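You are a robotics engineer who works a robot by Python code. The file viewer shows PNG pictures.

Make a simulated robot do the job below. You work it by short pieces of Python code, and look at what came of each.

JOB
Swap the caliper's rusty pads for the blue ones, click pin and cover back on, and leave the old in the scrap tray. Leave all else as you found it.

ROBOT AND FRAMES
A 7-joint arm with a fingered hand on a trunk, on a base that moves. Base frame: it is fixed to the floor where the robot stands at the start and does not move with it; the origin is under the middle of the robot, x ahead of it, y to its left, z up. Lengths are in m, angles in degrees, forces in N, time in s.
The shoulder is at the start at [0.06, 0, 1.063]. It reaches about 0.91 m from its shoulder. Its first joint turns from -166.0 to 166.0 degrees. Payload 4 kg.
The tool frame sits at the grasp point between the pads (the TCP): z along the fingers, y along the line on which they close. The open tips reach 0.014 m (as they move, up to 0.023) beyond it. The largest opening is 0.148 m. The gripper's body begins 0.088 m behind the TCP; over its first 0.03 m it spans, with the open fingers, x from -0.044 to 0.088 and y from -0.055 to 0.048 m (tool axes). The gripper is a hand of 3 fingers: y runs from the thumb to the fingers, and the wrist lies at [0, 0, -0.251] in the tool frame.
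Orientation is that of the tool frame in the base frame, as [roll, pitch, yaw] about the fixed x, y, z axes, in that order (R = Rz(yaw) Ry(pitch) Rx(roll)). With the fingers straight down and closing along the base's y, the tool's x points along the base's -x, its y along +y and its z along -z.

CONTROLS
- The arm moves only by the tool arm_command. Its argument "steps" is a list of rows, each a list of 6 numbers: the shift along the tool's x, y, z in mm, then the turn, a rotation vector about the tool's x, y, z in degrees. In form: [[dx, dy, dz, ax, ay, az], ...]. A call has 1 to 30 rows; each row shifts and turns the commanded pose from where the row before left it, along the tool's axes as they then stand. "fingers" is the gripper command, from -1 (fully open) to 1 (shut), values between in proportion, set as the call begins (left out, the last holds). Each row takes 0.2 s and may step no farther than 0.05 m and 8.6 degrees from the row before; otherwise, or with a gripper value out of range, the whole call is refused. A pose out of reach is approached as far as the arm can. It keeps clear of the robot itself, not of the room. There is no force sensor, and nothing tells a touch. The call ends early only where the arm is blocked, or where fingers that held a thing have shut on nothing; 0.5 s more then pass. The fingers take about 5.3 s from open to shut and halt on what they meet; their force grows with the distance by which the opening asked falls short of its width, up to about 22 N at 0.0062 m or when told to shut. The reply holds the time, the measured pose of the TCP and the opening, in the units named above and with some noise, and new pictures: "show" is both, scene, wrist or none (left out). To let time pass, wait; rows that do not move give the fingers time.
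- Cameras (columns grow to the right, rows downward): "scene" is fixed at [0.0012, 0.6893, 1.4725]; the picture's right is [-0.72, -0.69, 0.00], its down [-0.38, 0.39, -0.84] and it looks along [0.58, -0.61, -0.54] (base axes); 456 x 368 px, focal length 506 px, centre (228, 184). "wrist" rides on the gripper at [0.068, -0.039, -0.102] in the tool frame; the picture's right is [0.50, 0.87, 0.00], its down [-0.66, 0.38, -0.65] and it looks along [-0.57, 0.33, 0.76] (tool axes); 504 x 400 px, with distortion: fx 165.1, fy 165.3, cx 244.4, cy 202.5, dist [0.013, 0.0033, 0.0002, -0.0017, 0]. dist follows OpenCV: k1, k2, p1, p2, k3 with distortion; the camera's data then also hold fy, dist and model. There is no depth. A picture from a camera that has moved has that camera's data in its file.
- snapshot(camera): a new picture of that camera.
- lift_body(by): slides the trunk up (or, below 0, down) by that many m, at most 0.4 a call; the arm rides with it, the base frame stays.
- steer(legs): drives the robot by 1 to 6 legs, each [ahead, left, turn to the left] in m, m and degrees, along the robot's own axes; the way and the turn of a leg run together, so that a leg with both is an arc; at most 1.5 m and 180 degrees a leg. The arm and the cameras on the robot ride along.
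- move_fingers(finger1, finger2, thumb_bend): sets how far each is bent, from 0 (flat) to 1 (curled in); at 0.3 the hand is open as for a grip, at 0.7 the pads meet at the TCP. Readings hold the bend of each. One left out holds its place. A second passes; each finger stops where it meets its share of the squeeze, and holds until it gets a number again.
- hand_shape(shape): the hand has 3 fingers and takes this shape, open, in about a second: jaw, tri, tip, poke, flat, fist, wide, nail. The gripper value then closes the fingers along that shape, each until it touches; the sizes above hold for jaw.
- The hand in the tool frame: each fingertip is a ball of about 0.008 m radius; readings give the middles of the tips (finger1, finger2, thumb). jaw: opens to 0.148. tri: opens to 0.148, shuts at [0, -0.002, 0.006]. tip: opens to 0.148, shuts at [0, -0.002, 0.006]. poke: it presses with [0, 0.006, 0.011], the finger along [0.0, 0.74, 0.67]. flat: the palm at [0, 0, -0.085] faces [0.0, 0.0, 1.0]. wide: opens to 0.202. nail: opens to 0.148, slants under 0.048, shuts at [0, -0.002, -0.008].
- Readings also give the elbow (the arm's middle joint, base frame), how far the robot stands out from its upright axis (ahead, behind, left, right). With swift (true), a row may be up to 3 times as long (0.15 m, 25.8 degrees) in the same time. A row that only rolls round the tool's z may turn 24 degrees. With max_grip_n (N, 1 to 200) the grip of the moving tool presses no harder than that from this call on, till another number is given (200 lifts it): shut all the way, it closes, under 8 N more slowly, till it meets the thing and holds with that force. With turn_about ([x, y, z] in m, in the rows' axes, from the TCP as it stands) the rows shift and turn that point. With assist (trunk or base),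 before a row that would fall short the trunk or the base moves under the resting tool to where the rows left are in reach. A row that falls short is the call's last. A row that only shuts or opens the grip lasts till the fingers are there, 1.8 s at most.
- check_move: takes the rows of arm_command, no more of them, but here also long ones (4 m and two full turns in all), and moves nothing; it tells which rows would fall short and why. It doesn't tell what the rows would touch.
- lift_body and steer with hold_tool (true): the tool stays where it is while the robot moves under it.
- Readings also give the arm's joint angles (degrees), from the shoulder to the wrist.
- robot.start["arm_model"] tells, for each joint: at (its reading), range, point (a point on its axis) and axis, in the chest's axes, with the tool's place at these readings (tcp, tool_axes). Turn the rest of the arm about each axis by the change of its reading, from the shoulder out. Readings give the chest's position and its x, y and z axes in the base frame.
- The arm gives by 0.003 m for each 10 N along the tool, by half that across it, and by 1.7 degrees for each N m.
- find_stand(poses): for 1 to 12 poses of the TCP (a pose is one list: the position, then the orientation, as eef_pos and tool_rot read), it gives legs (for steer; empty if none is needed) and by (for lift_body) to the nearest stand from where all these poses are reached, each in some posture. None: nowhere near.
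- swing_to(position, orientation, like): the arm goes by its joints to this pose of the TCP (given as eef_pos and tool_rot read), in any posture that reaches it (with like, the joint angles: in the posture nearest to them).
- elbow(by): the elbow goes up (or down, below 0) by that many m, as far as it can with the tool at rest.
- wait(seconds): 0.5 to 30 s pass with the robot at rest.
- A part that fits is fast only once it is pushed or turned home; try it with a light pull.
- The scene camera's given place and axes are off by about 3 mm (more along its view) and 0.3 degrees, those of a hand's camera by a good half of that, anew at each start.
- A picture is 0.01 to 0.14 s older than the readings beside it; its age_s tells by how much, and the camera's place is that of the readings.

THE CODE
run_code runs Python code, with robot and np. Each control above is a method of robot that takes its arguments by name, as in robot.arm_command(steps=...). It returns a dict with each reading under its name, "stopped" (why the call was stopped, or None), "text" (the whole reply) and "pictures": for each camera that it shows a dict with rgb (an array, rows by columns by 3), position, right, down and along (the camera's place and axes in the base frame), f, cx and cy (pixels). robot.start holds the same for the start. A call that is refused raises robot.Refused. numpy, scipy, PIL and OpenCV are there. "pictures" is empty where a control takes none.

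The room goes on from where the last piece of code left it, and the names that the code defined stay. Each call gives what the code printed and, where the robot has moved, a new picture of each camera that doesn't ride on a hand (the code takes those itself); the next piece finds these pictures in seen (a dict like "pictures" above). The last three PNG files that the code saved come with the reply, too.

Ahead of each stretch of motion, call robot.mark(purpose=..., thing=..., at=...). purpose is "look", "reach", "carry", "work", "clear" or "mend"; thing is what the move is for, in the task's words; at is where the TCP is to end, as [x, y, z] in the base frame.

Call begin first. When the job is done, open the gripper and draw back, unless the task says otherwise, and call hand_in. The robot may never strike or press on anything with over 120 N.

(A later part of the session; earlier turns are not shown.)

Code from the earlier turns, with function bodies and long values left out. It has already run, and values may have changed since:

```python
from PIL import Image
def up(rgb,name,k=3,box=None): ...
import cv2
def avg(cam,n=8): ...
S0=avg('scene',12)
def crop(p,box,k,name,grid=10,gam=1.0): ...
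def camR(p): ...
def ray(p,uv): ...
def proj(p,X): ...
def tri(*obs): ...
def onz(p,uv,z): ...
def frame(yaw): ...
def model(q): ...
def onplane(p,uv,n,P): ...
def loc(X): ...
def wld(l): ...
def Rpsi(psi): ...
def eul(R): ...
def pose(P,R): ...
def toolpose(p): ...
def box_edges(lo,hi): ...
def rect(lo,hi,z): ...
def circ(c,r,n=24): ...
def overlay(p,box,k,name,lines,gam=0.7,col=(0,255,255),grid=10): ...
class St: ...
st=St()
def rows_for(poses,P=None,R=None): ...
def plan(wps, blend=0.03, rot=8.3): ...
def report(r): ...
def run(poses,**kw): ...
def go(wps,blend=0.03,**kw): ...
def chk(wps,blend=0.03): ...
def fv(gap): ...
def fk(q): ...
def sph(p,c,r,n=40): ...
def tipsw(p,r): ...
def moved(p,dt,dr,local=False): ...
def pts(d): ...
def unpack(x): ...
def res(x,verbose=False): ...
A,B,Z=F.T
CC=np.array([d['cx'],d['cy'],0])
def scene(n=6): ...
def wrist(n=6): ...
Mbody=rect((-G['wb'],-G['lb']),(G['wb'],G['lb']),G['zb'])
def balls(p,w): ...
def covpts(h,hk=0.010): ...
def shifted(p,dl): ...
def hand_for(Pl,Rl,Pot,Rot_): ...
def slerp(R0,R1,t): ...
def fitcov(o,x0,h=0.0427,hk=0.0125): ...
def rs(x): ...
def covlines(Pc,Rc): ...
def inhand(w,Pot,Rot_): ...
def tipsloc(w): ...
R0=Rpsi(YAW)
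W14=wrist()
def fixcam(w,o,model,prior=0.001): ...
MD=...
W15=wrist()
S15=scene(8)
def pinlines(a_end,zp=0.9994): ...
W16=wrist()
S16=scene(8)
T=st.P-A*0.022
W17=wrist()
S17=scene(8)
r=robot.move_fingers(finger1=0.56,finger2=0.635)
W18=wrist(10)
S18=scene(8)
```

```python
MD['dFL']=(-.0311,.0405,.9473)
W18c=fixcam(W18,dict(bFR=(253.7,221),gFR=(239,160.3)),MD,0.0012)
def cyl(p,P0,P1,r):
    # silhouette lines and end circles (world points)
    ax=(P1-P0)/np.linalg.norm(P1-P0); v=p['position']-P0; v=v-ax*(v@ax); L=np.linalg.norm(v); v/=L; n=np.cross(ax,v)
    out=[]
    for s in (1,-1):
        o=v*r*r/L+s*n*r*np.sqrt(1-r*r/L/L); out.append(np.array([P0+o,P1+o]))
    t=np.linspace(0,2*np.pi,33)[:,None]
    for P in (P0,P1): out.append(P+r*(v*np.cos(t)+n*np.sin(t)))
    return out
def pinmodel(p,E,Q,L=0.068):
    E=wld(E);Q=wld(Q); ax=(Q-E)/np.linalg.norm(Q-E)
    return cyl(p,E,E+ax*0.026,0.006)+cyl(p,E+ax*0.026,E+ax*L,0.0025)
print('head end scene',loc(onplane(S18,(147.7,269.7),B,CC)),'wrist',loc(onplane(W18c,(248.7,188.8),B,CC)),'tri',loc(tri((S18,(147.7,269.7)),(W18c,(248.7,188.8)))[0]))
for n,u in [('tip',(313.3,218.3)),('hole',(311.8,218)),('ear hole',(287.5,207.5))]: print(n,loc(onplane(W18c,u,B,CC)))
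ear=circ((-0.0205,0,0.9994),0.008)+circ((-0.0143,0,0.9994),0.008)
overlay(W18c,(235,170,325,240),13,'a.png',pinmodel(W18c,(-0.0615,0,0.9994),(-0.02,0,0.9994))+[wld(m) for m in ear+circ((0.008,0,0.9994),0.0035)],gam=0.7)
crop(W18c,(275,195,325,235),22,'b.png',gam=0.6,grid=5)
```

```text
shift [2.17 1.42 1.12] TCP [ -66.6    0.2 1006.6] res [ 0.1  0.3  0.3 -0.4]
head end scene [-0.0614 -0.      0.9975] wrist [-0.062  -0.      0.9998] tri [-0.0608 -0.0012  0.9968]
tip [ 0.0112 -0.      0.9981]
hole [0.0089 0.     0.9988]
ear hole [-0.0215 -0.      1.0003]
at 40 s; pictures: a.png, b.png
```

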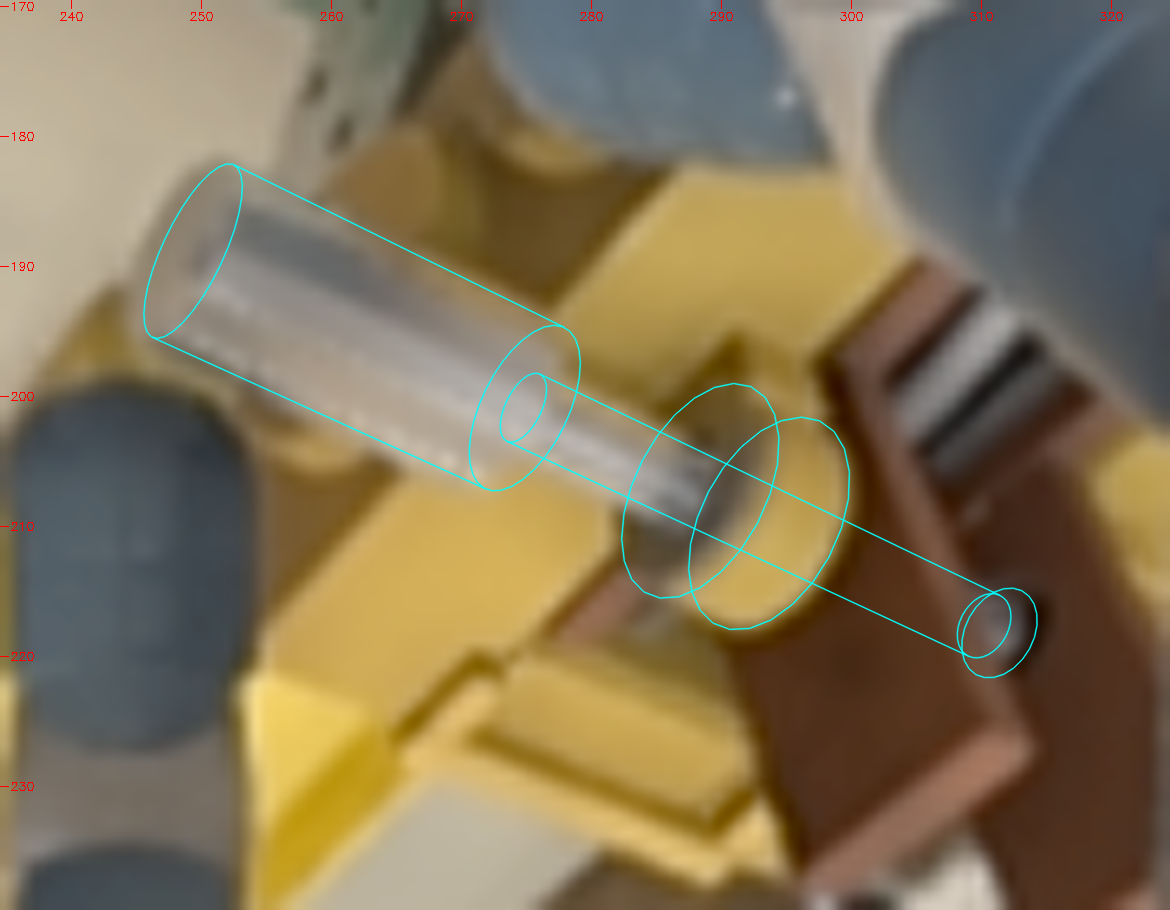

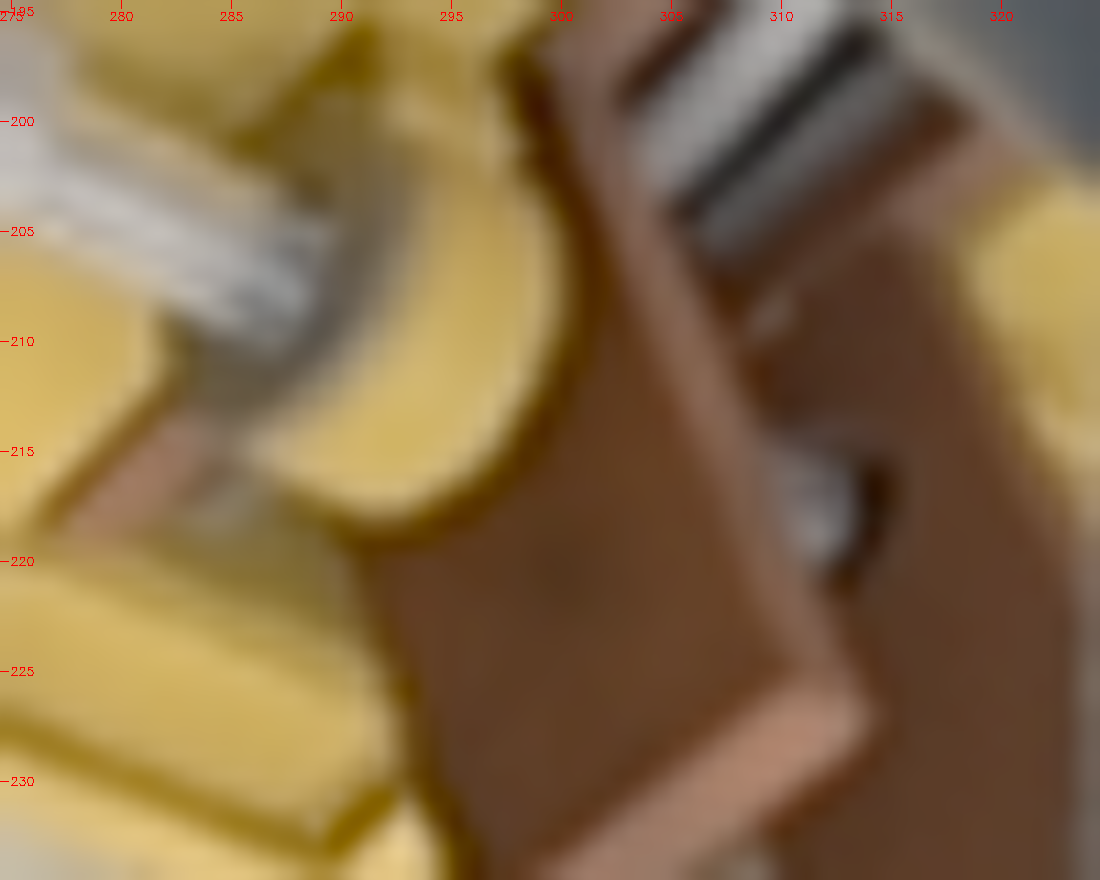

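```python
T=wld((-0.058,0,1.005))
robot.mark(purpose='reach',thing='pin',at=T.tolist())
r=go([(T,R0,0.005)])
r=robot.move_fingers(finger1=0.68,finger2=0.68); st.last=r; report(r)
W19=wrist(); S19=scene()
overlay(W19,(225,150,335,250),9,'a.png',[wld(m) for m in Mbody]+pinmodel(W19,(-0.062,0,0.9994),(-0.02,0,0.9994))[:4],gam=0.7)
T=st.P-A*0.018
robot.mark(purpose='work',thing='pin',at=T.tolist())
r=go([(T,R0,0.003)])
W20=wrist(); S20=scene(8)
overlay(W20,(225,150,335,250),10,'b.png',[wld(m) for m in Mbody],gam=0.7)
overlay(S20,(90,215,185,305),12,'c.png',[],gam=0.6)
```

```text
t 40.9 stop None loc [ -59.0872   -0.6937 1004.6   ] err mm [-1.0872 -0.6937 -0.4   ] rot err [-0.1 -0.1  0. ]
  gap 0.0339 bend [0.56, 0.63, 0.62] tips [[28.2, 17.4, 6.1], [-18.9, 11.4, 6.8], [-0.3, -23.1, 5.7]] q [-7.2, 11.7, 13.4, 108.6, -3.2, 60.0, 13.0] trunk [-0.498, 0.092]
t 42.2 stop None loc [ -57.2268    0.2386 1005.2   ] err mm [0.7732 0.2386 0.2   ] rot err [-0.1 -0.2  0. ]
  gap 0.0171 bend [0.66, 0.67, 0.62] tips [[12.5, 7.2, 7.1], [-11.7, 4.6, 6.1], [-0.3, -23.1, 5.7]] q [-7.1, 11.8, 13.4, 108.5, -3.3, 59.9, 13.0] trunk [-0.498, 0.092]
cam-derived TCP loc [ -58.0979    0.3167 1004.9867] cmd [ -58.   -0. 1005.] rot err [-0.01 -0.11  0.03]
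t 44.3 stop None loc [ -76.8814    0.6826 1002.7   ] err mm [-0.8814  0.6826 -2.3   ] rot err [-0.1 -0.1  0. ]
  gap 0.0229 bend [0.62, 0.69, 0.62] tips [[17.9, 11.1, 8.5], [-9.3, 1.4, 6.1], [-0.3, -23.1, 5.7]] q [-7.0, 8.9, 13.5, 112.4, -2.6, 58.8, 12.8] trunk [-0.498, 0.092]
cam-derived TCP loc [ -77.2058   -1.0371 1004.013 ] cmd [ -76.    0. 1005.] rot err [-0.06 -0.05 -0.07]
at 44 s; pictures: scene, a.png, b.png, c.png
```

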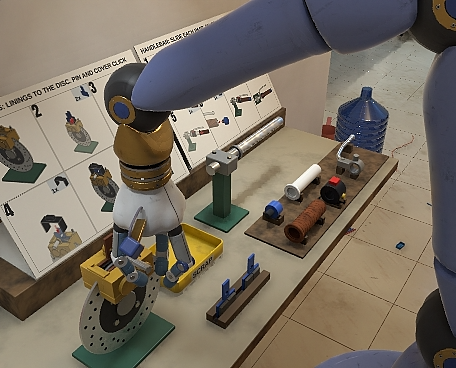

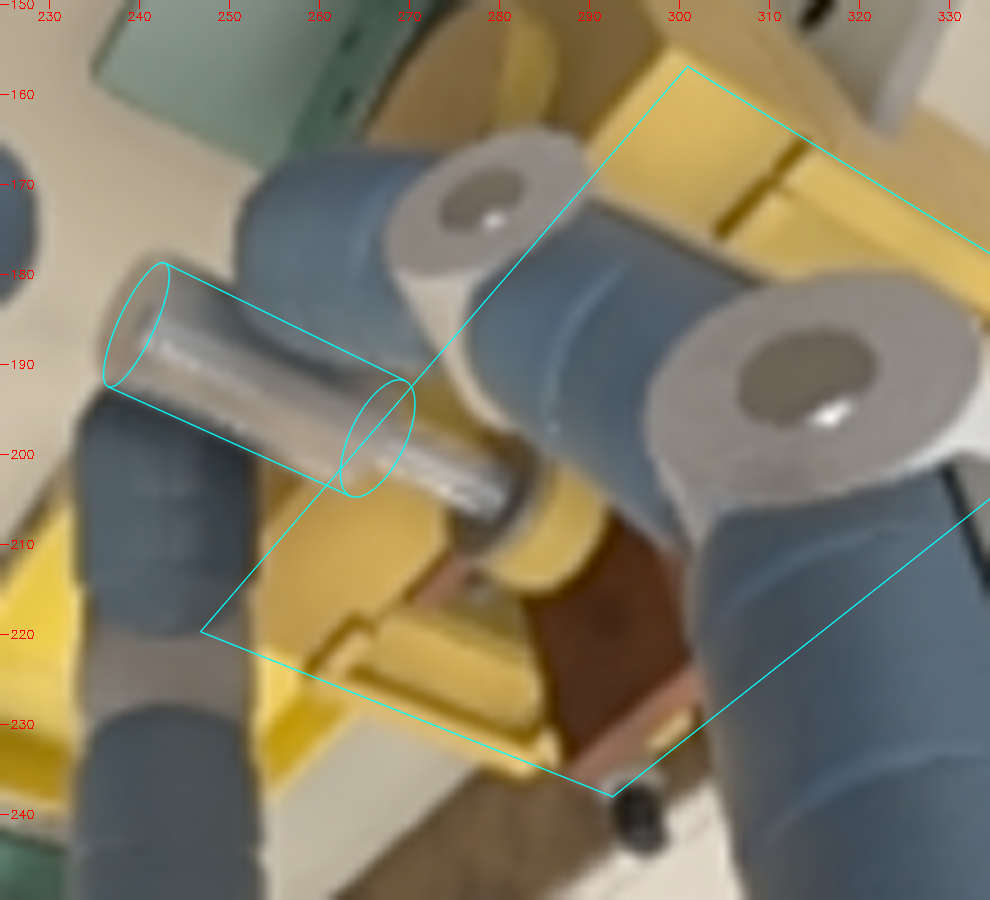

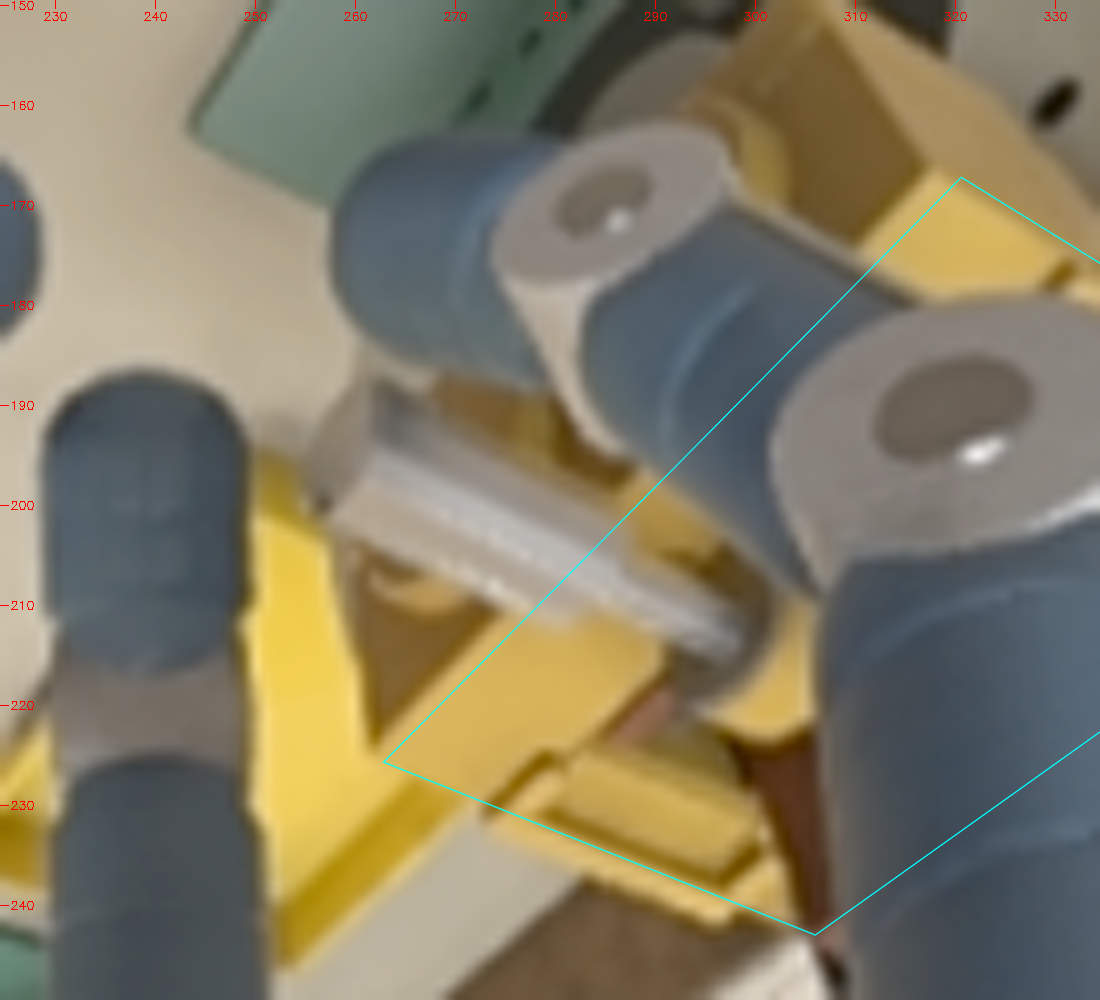

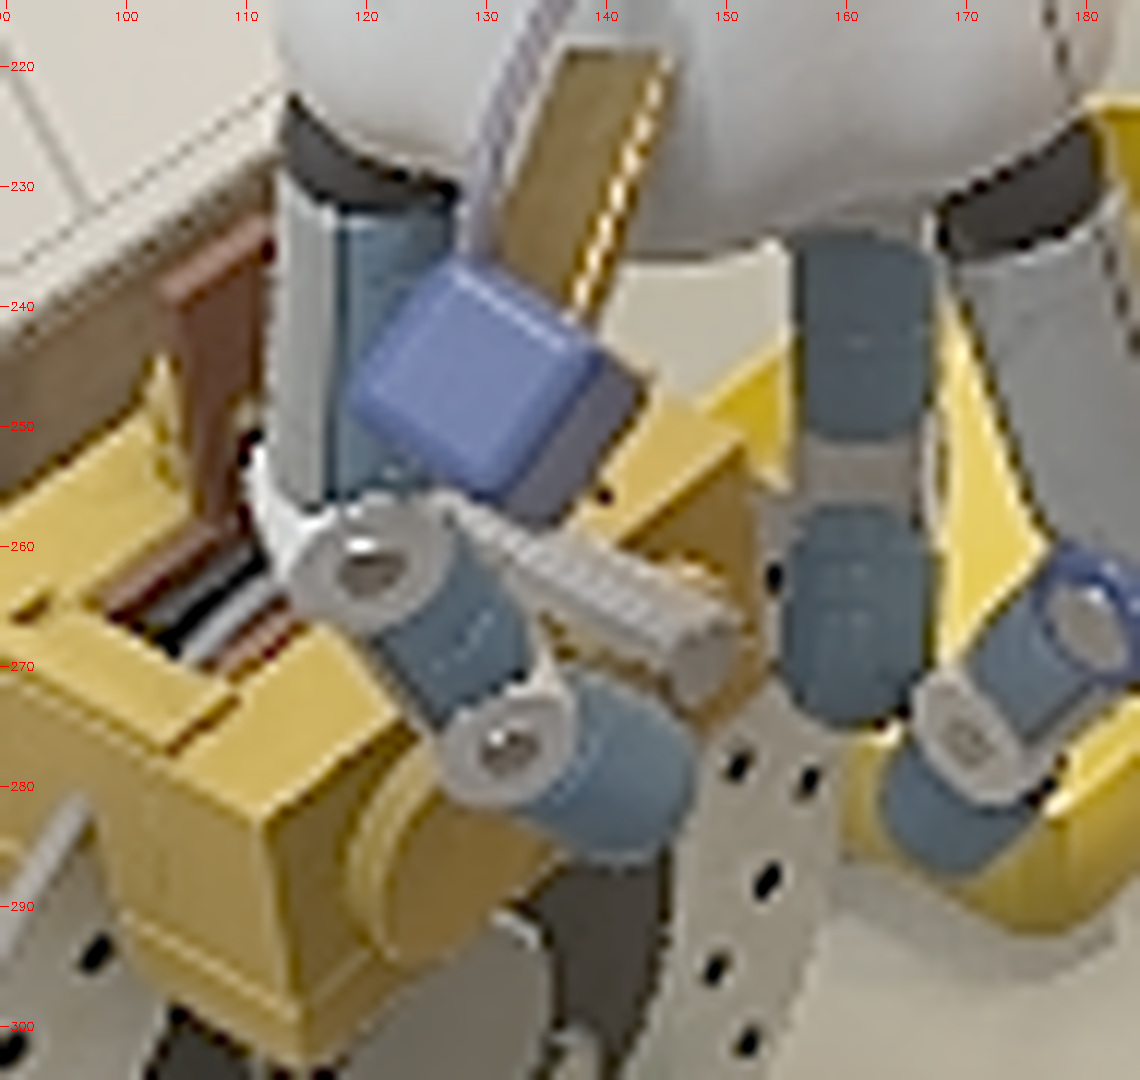

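```python
def rectify(p,n=(0,0.53,0.85),ar=(-0.075,0.025),tr=(-0.03,0.03),res=0.0001,z0=0.9994):
    n=np.array(n);t=np.array([0,n[2],-n[1]])
    aa=np.arange(*ar,res); tt=np.arange(*tr,res)[::-1]
    Aa,Tt=np.meshgrid(aa,tt); L=np.stack([Aa,Tt*t[1],z0+Tt*t[2]],-1).reshape(-1,3)
    q=proj(p,wld(L)).reshape(len(tt),len(aa),2).astype(np.float32)
    im=cv2.remap((255*(p['rgb']/255.)**0.7).astype(np.uint8),q[...,0],q[...,1],cv2.INTER_CUBIC)
    for a in np.arange(np.ceil(ar[0]*100)/100,ar[1],0.01):
        X=int((a-ar[0])/res); cv2.line(im,(X,0),(X,im.shape[0]),(0,255,255),1); cv2.putText(im,'%d'%round(a*1000),(X+2,12),0,0.45,(255,0,0),1)
    for tv in (-0.006,0.006):
        Y=int((tr[1]-tv)/res); im[Y,::4]=(255,0,0)
    return im
W15c=fixcam(W15,dict(bFL=(288.5,146.3),dFL=(280,129),gFR=(230.3,155.3)),MD,0.0015)
W17c=fixcam(W17,dict(bFL=(305,157.2),gFR=(237.6,159)),MD,0.0015)
W19c=fixcam(W19,dict(bFL=(298.6,154.5),gFR=(235,158)),MD,0.0015)
W20c=fixcam(W20,dict(bFL=(318,166),bFR=(262,224.8),gFR=(243.7,162.7)),MD,0.0015)
ims=[rectify(w,tr=(-0.012,0.012)) for w in (W15c,W17c,W18c,W19c,W20c)]
Image.fromarray(np.vstack(ims)).save('a.png')
ims=[rectify(w,n=(0,0.61,0.79),tr=(-0.012,0.012)) for w in (S15,S17,S18,S19,S20)]
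Image.fromarray(np.vstack(ims)).save('b.png')
```

```text
shift [1.27 0.06 1.4 ] TCP [ -45.8   -0.6 1007. ] res [ 0.3  0.7 -0.2 -0.3 -0.1 -1. ]
shift [1.48 1.08 1.75] TCP [ -62.8   -0.4 1007.2] res [ 0.2  0.3 -0.3 -0.6]
shift [1.36 0.04 2.17] TCP [ -56.7    0.4 1007.2] res [ 0.2  0.3 -0.4 -0.6]
shift [0.79 0.83 1.85] TCP [ -76.4   -0.2 1005.9] res [ 0.3  0.4 -0.3 -0.2 -0.1 -0.7]
at 44 s; pictures: a.png, b.png
```

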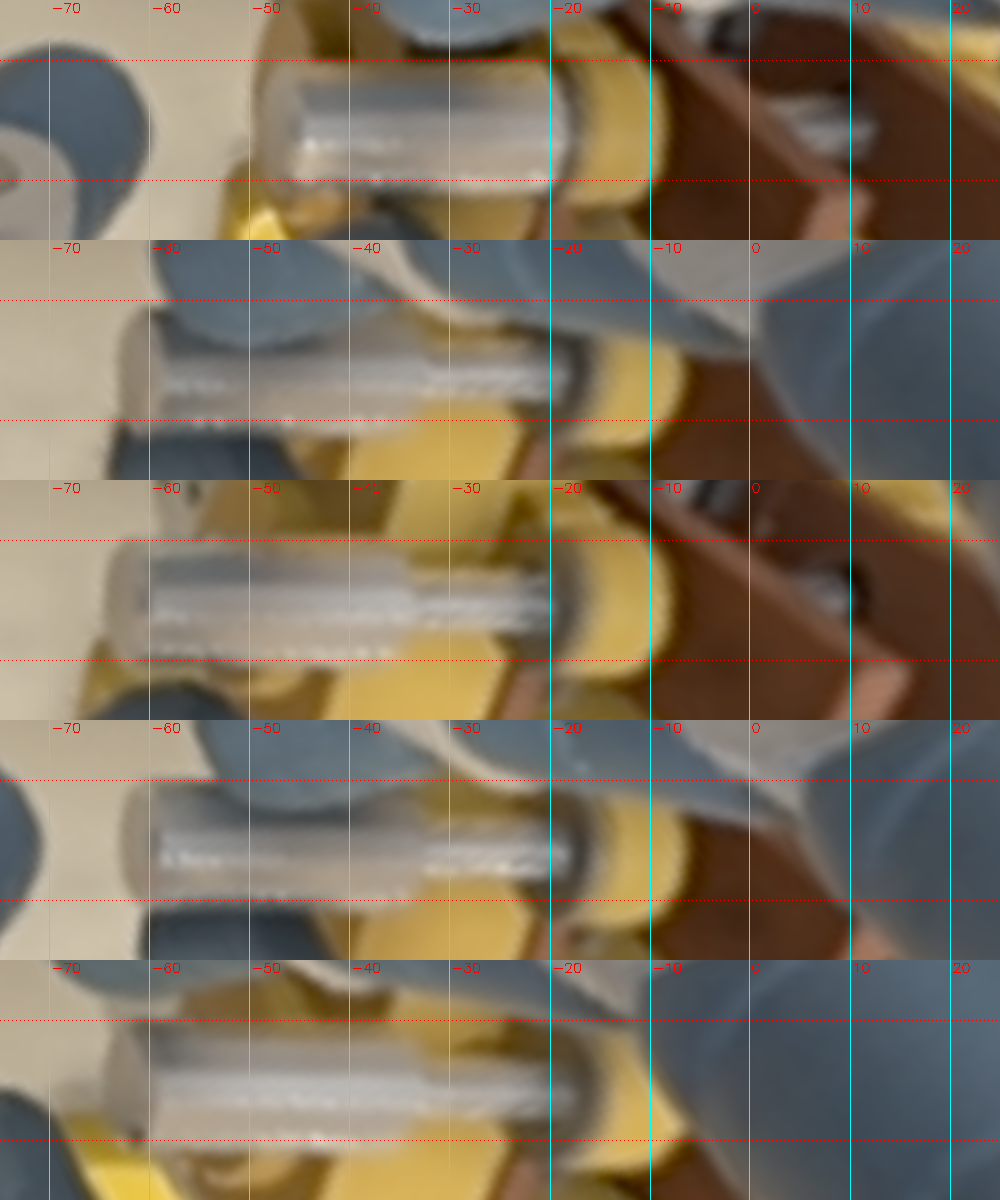

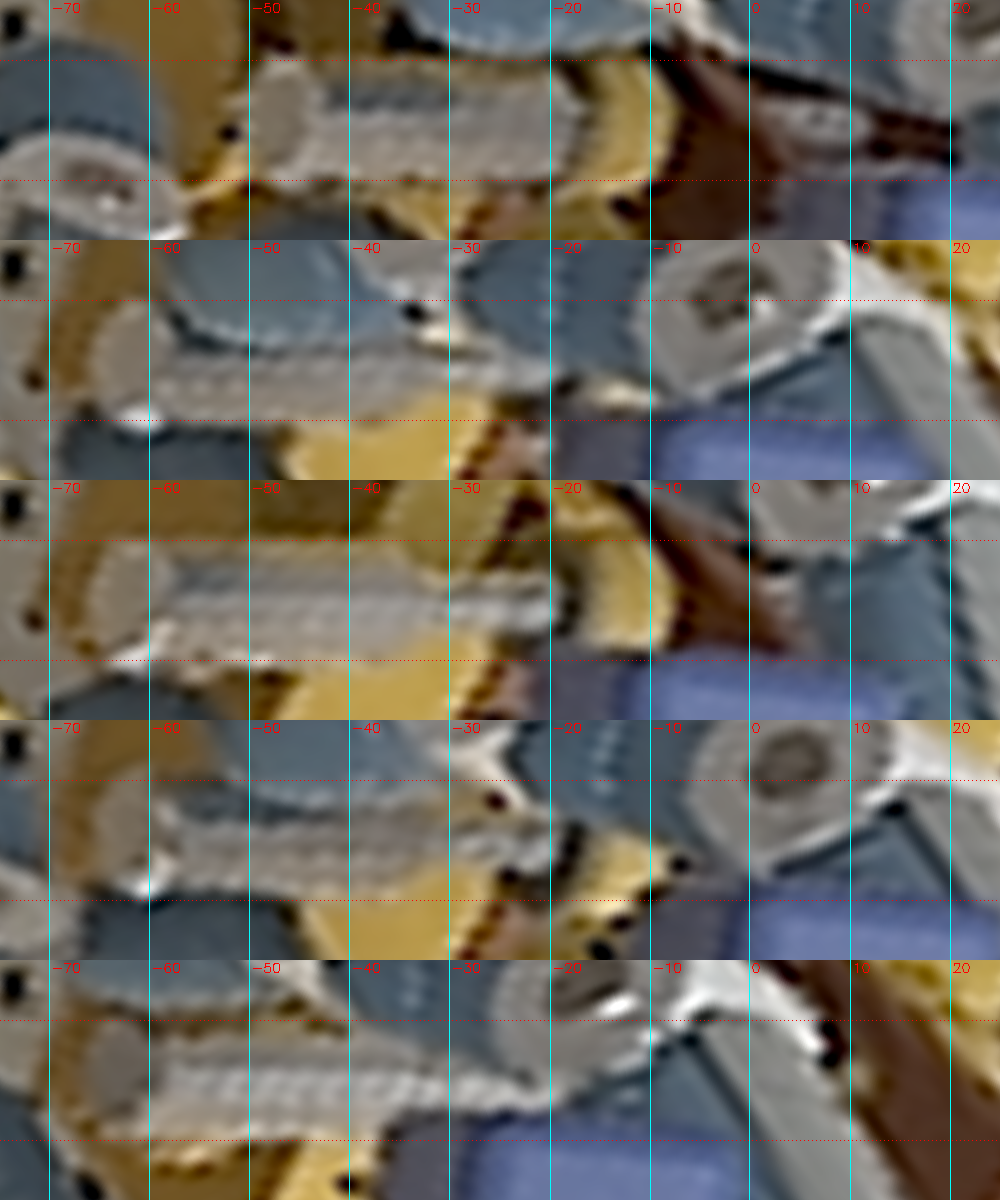

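```python
for n,w,us in [('W15',W15c,[(291.5,215.5),(277,229),(294.5,218)]),('W18',W18c,[(312,225),(296,237),(314.3,227.3)]),('W17',W17c,[(294,236)]),('W19',W19c,[(288,234)])]:
    print(n,[(loc(onz(w,u,1.0255))*1000).round(1) for u in us])
crop(W14,(270,200,504,400),5,'a.png',gam=1,grid=20)
crop(W20,(230,200,330,320),9,'b.png',gam=0.9)
crop(S0,(20,200,100,275),12,'c.png',gam=1)
```

```text
W15 [array([ -12.3,   10.2, 1025.5]), array([ -12.1,   -7.1, 1025.5]), array([  -8.7,    9.3, 1025.5])]
W18 [array([ -13.1,   10.9, 1025.5]), array([ -13.6,   -6.4, 1025.5]), array([  -9.6,    9.9, 1025.5])]
W17 [array([ -11.3,   -7.6, 1025.5])]
W19 [array([ -11.3,   -7. , 1025.5])]
at 44 s; pictures: a.png, b.png, c.png
```

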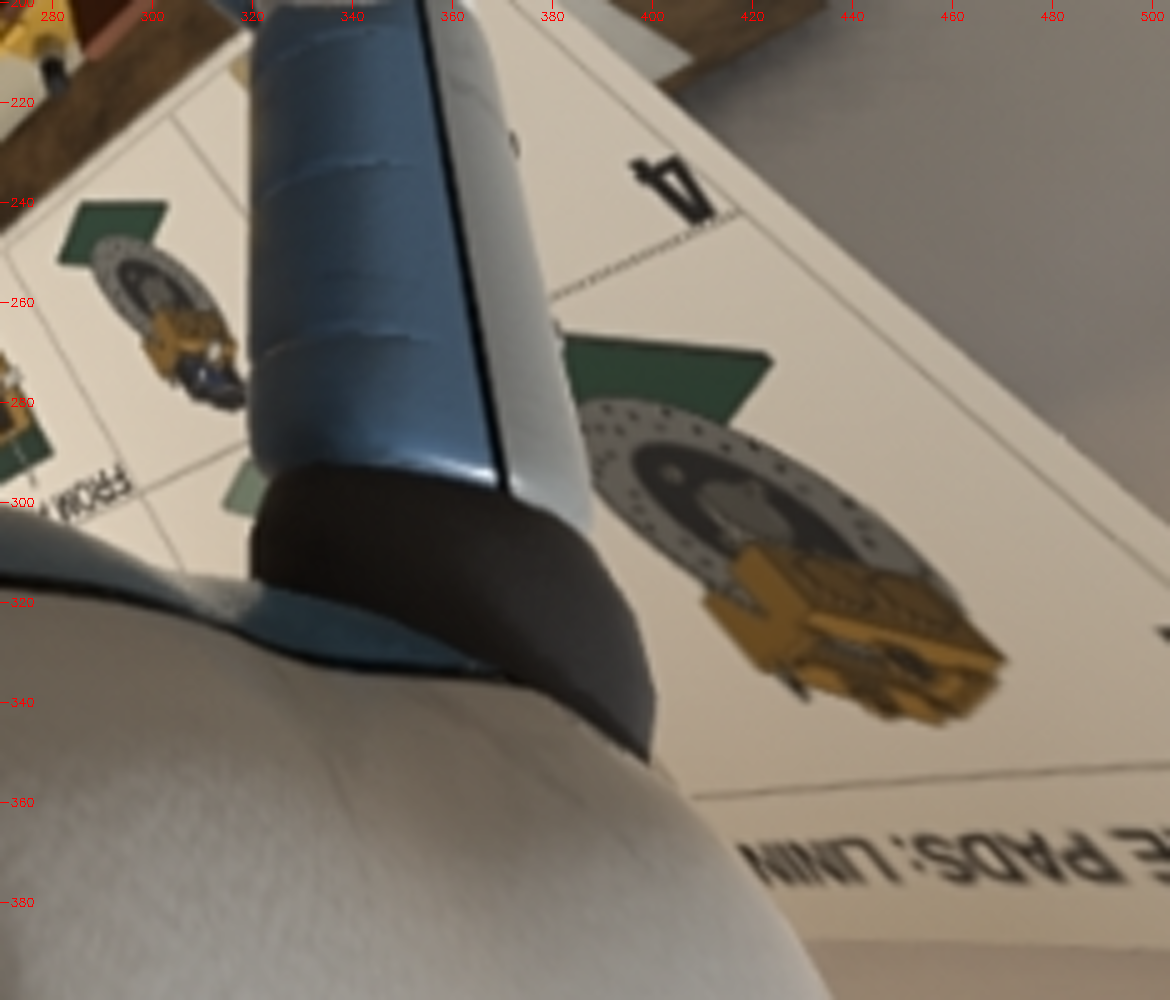

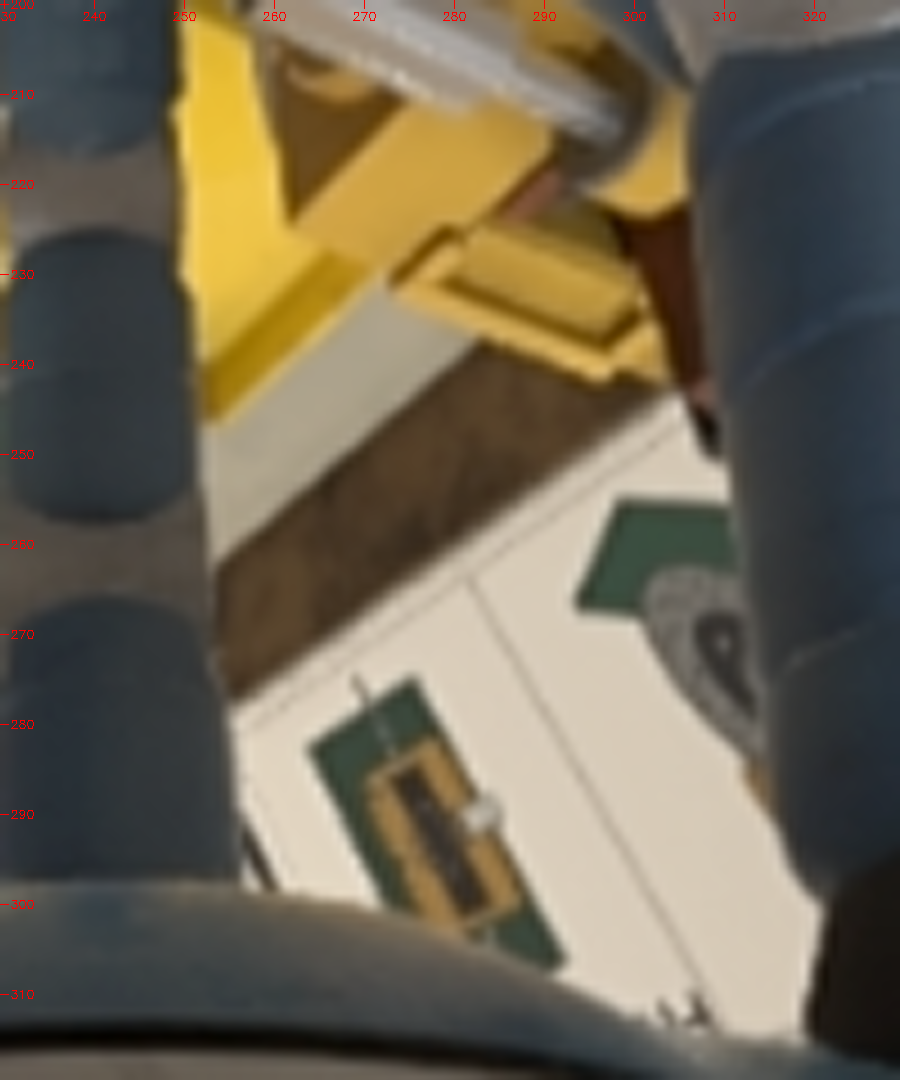

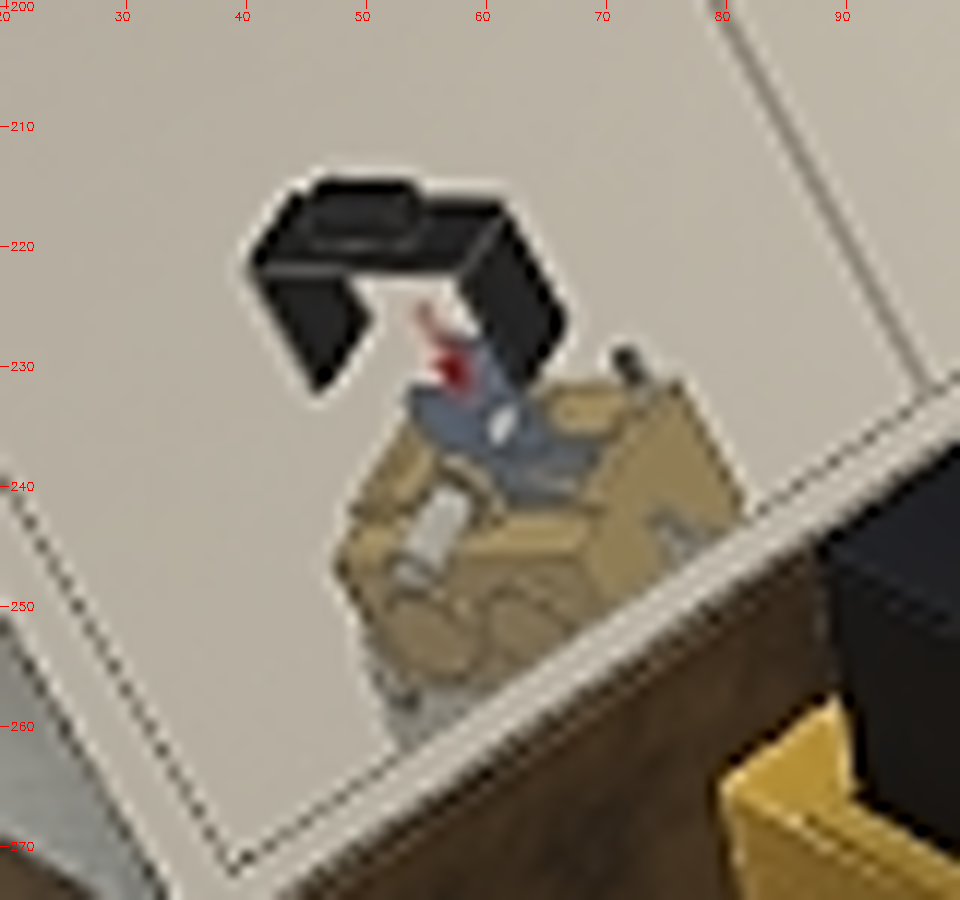

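```python
T=wld((-0.0575,-0.0005,1.0035))
robot.mark(purpose='mend',thing='pin',at=T.tolist())
r=robot.move_fingers(finger1=0.62,finger2=0.62); st.last=r; report(r)
r=go([(T,R0,0.006)])
W21=wrist(); S21=scene()
r=robot.move_fingers(finger1=0.675,finger2=0.675); st.last=r; report(r)
W22=wrist(); S22=scene()
def std(w): return shifted(w,(0.0014,0.0006,0.0005))
Image.fromarray(np.vstack([rectify(std(w),ar=(-0.09,0.025),tr=(-0.016,0.016)) for w in (W21,W22)]+[rectify(w,n=(0,0.61,0.79),ar=(-0.09,0.025),tr=(-0.012,0.012)) for w in (S21,S22)])).save('a.png')
crop(W21,(265,185,325,235),18,'b.png',gam=0.6,grid=5)
```

```text
t 45.2 stop None loc [ -76.6837    0.6527 1002.7   ] err mm [-0.6837  0.6527 -2.3   ] rot err [-0.1 -0.1  0. ]
  gap 0.0239 bend [0.62, 0.62, 0.62] tips [[18.9, 10.9, 6.3], [-18.6, 10.3, 5.8], [-0.3, -23.1, 5.7]] q [-7.0, 9.0, 13.5, 112.4, -2.6, 58.8, 12.8] trunk [-0.498, 0.092]
t 46.6 stop None loc [ -57.8317   -1.0859 1002.6   ] err mm [-0.3317 -0.5859 -0.9   ] rot err [-0.1 -0.   0. ]
  gap 0.0239 bend [0.62, 0.62, 0.62] tips [[18.9, 10.9, 6.3], [-18.6, 10.3, 5.8], [-0.3, -23.1, 5.7]] q [-7.1, 11.9, 13.3, 108.7, -3.3, 59.7, 12.8] trunk [-0.498, 0.092]
cam-derived TCP loc [ -58.0899   -0.2541 1003.0734] cmd [ -57.5   -0.5 1003.5] rot err [-0.05 -0.03  0.06]
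t 47.8 stop None loc [ -57.4902   -0.8341 1002.4   ] err mm [ 0.0098 -0.3341 -1.1   ] rot err [-0.1 -0.1  0. ]
  gap 0.0162 bend [0.67, 0.67, 0.62] tips [[12.3, 5.8, 4.9], [-12.1, 6.4, 5.8], [-0.3, -23.1, 5.7]] q [-7.1, 11.9, 13.3, 108.7, -3.3, 59.6, 12.9] trunk [-0.498, 0.092]
cam-derived TCP loc [ -57.6497   -0.0889 1002.909 ] cmd [ -57.5   -0.5 1003.5] rot err [-0.04 -0.09  0.05]
at 48 s; pictures: scene, a.png, b.png
```

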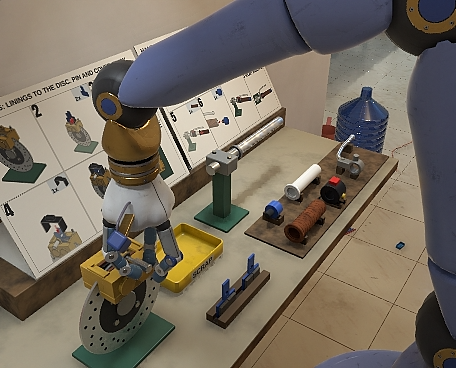

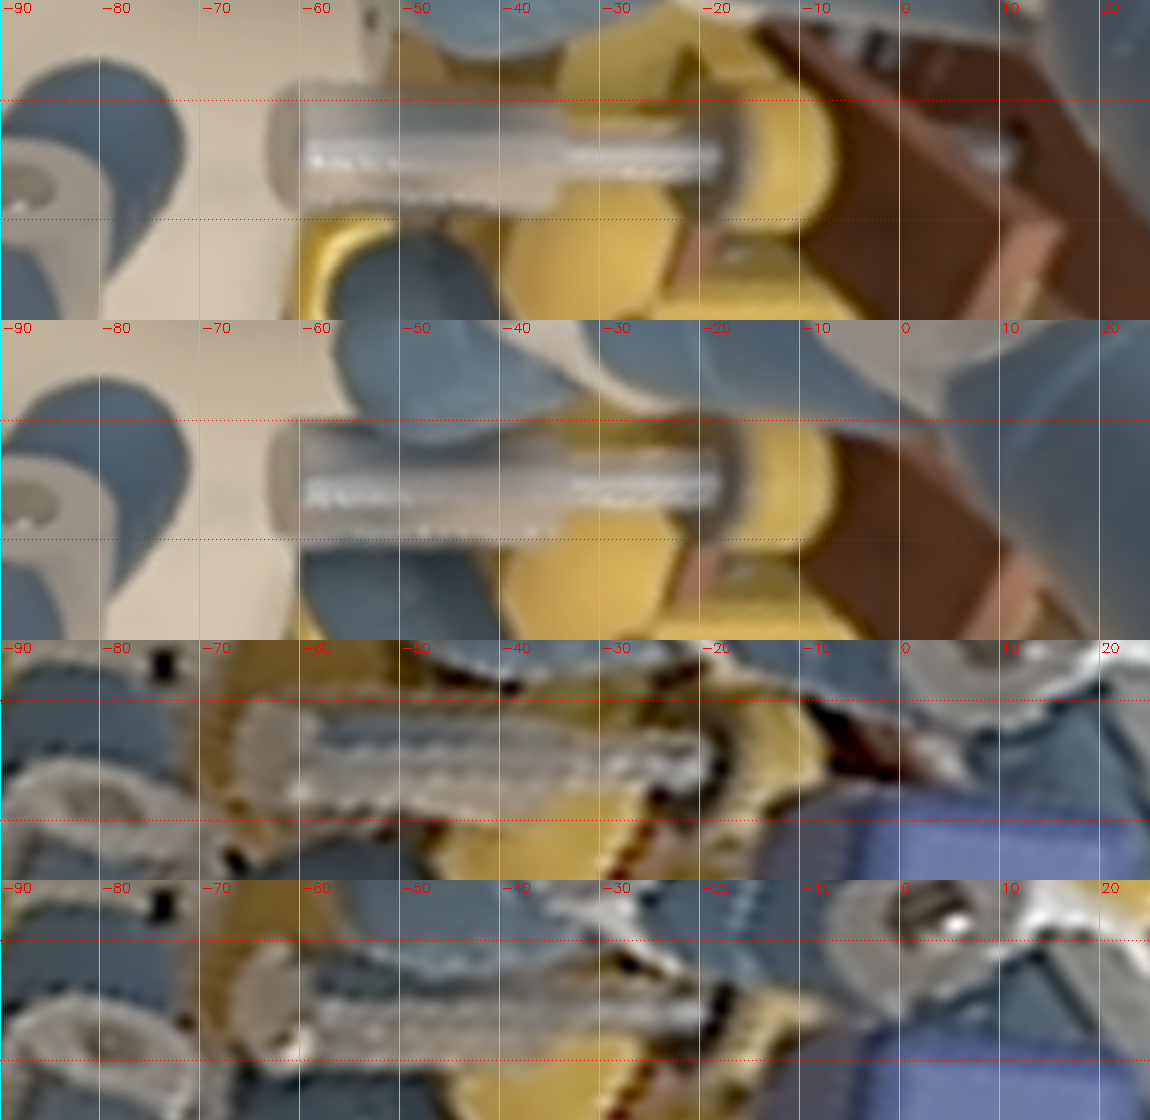

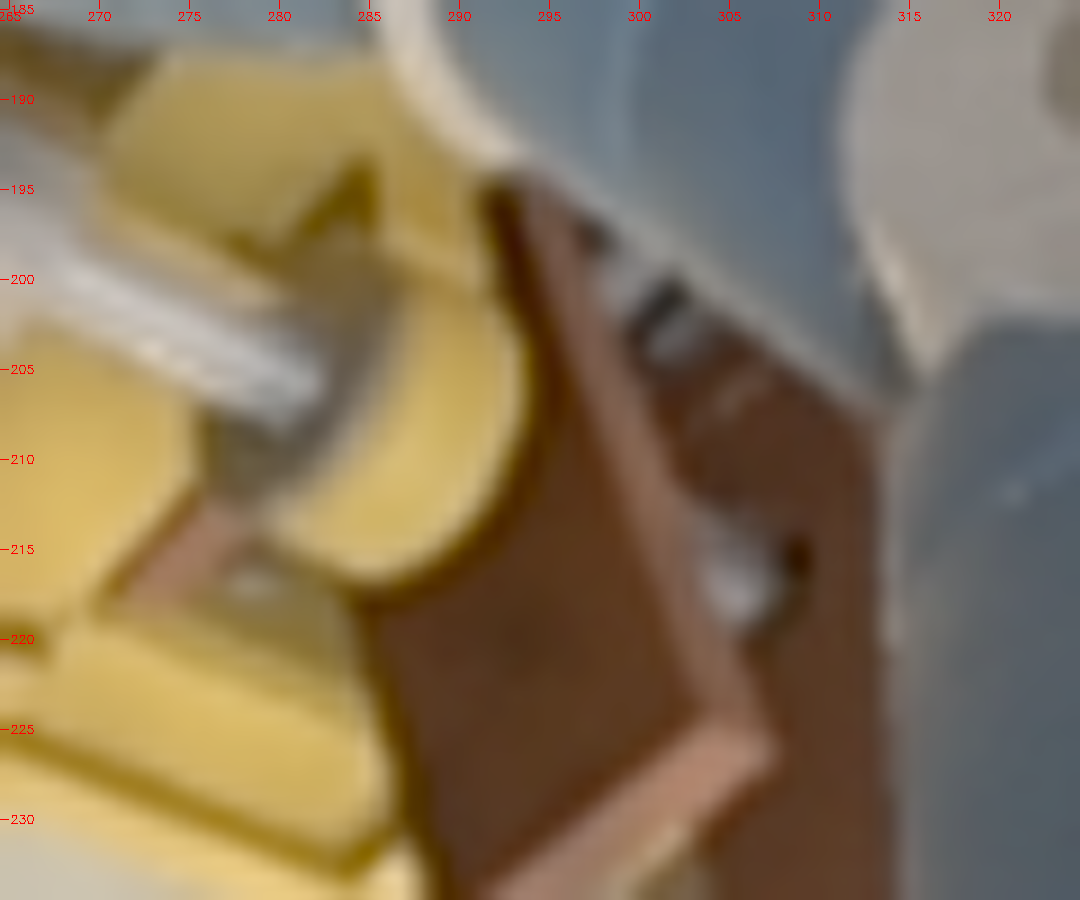

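```python
T=st.P-A*0.005
robot.mark(purpose='work',thing='pin',at=T.tolist())
r=go([(T,R0,0.002)])
W23=wrist(); S23=scene()
def strip(ws,ss,name='a.png'):
    Image.fromarray(np.vstack([rectify(std(w),ar=(-0.095,0.02),tr=(-0.013,0.013)) for w in ws]+[rectify(w,n=(0,0.61,0.79),ar=(-0.095,0.02),tr=(-0.013,0.013)) for w in ss])).save(name)
strip([W22,W23],[S22,S23])
```

```text
t 48.9 stop None loc [ -63.1411   -0.0806 1001.8   ] err mm [-0.6411  0.4194 -1.7   ] rot err [-0.1 -0.1  0. ]
  gap 0.0167 bend [0.67, 0.66, 0.62] tips [[12.0, 6.9, 5.6], [-11.5, 7.6, 6.0], [-0.3, -23.1, 5.7]] q [-7.1, 11.2, 13.3, 109.7, -3.1, 59.3, 12.8] trunk [-0.498, 0.092]
cam-derived TCP loc [ -62.4279   -0.4741 1003.4823] cmd [ -62.5   -0.5 1003.5] rot err [-0.08 -0.13  0.01]
at 49 s; pictures: scene, a.png
```

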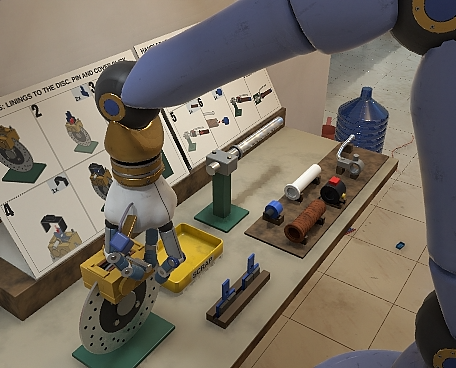

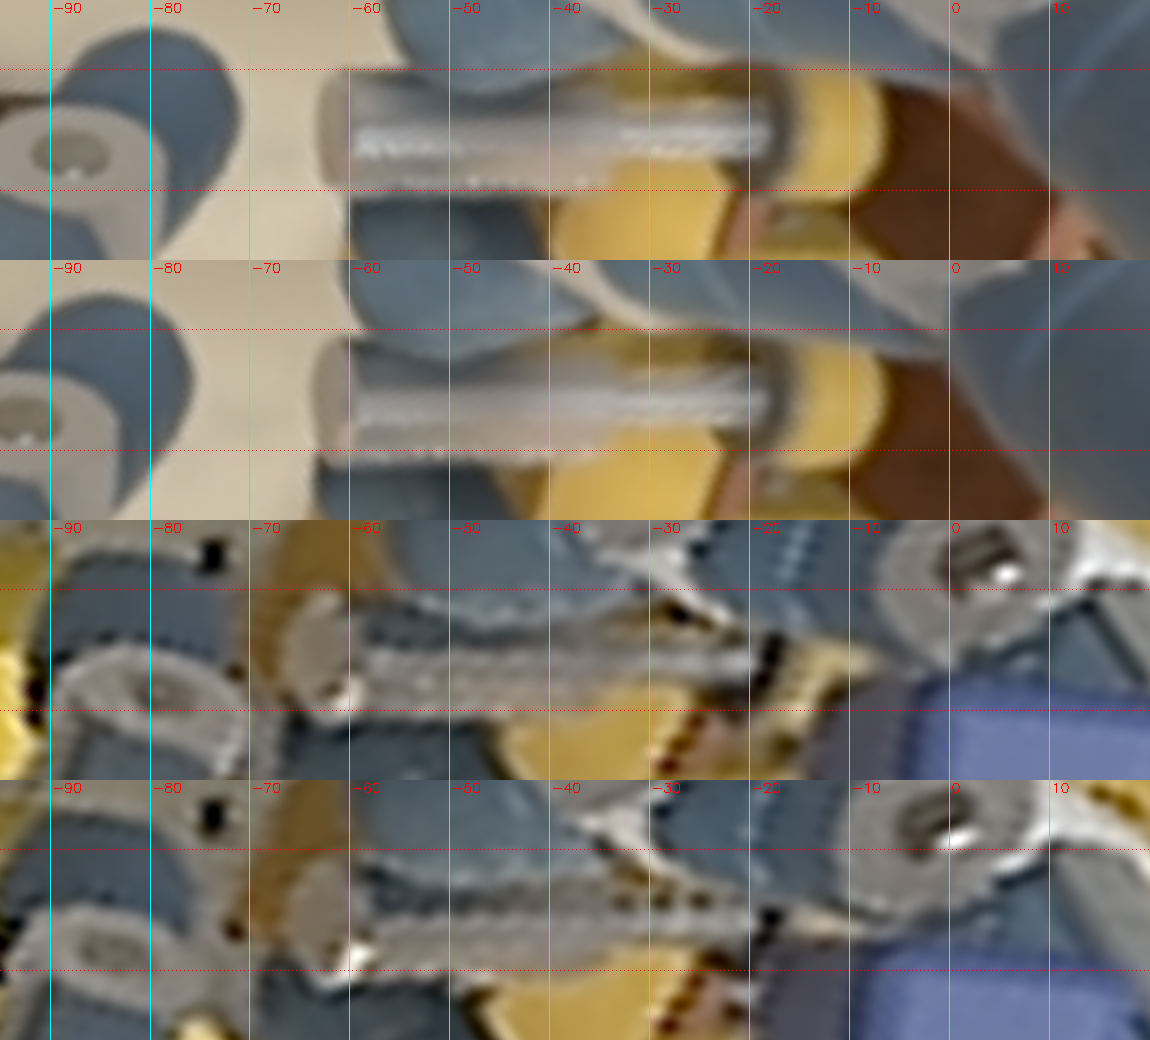

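```python
T=wld((-0.054,0.0,1.0045))
robot.mark(purpose='mend',thing='pin',at=T.tolist())
r=robot.move_fingers(finger1=0.64,finger2=0.64); st.last=r
r=go([(T,R0,0.005)])
W24=wrist(); S24=scene()
r=robot.move_fingers(finger1=0.695,finger2=0.695); st.last=r; report(r)
W25=wrist(); S25=scene()
strip([W24,W25],[S24,S25])
crop(W25,(225,150,335,250),9,'b.png',gam=0.7)
```

```text
t 50.7 stop None loc [ -55.7577   -3.4223 1003.8   ] err mm [-1.7577 -3.4223 -0.7   ] rot err [-0.1 -0.   0. ]
  gap 0.0211 bend [0.64, 0.64, 0.62] tips [[17.1, 8.8, 5.6], [-17.6, 10.2, 5.9], [-0.3, -23.1, 5.7]] q [-7.1, 12.3, 13.2, 108.1, -3.4, 60.0, 12.7] trunk [-0.498, 0.092]
cam-derived TCP loc [ -55.9588   -1.7241 1003.9194] cmd [ -54.    -0.  1004.5] rot err [-0.08 -0.04 -0.04]
t 51.8 stop None loc [ -54.8447   -0.7285 1003.5   ] err mm [-0.8447 -0.7285 -1.    ] rot err [-0.1 -0.2  0. ]
  gap 0.0153 bend [0.67, 0.67, 0.62] tips [[12.3, 5.0, 8.6], [-12.1, 4.5, 5.9], [-0.3, -23.1, 5.7]] q [-7.1, 12.4, 13.2, 107.9, -3.4, 59.9, 12.7] trunk [-0.498, 0.092]
cam-derived TCP loc [ -55.025    -0.8254 1003.8295] cmd [ -54.    -0.  1004.5] rot err [-0.06 -0.23  0.01]
at 52 s; pictures: scene, a.png, b.png
```

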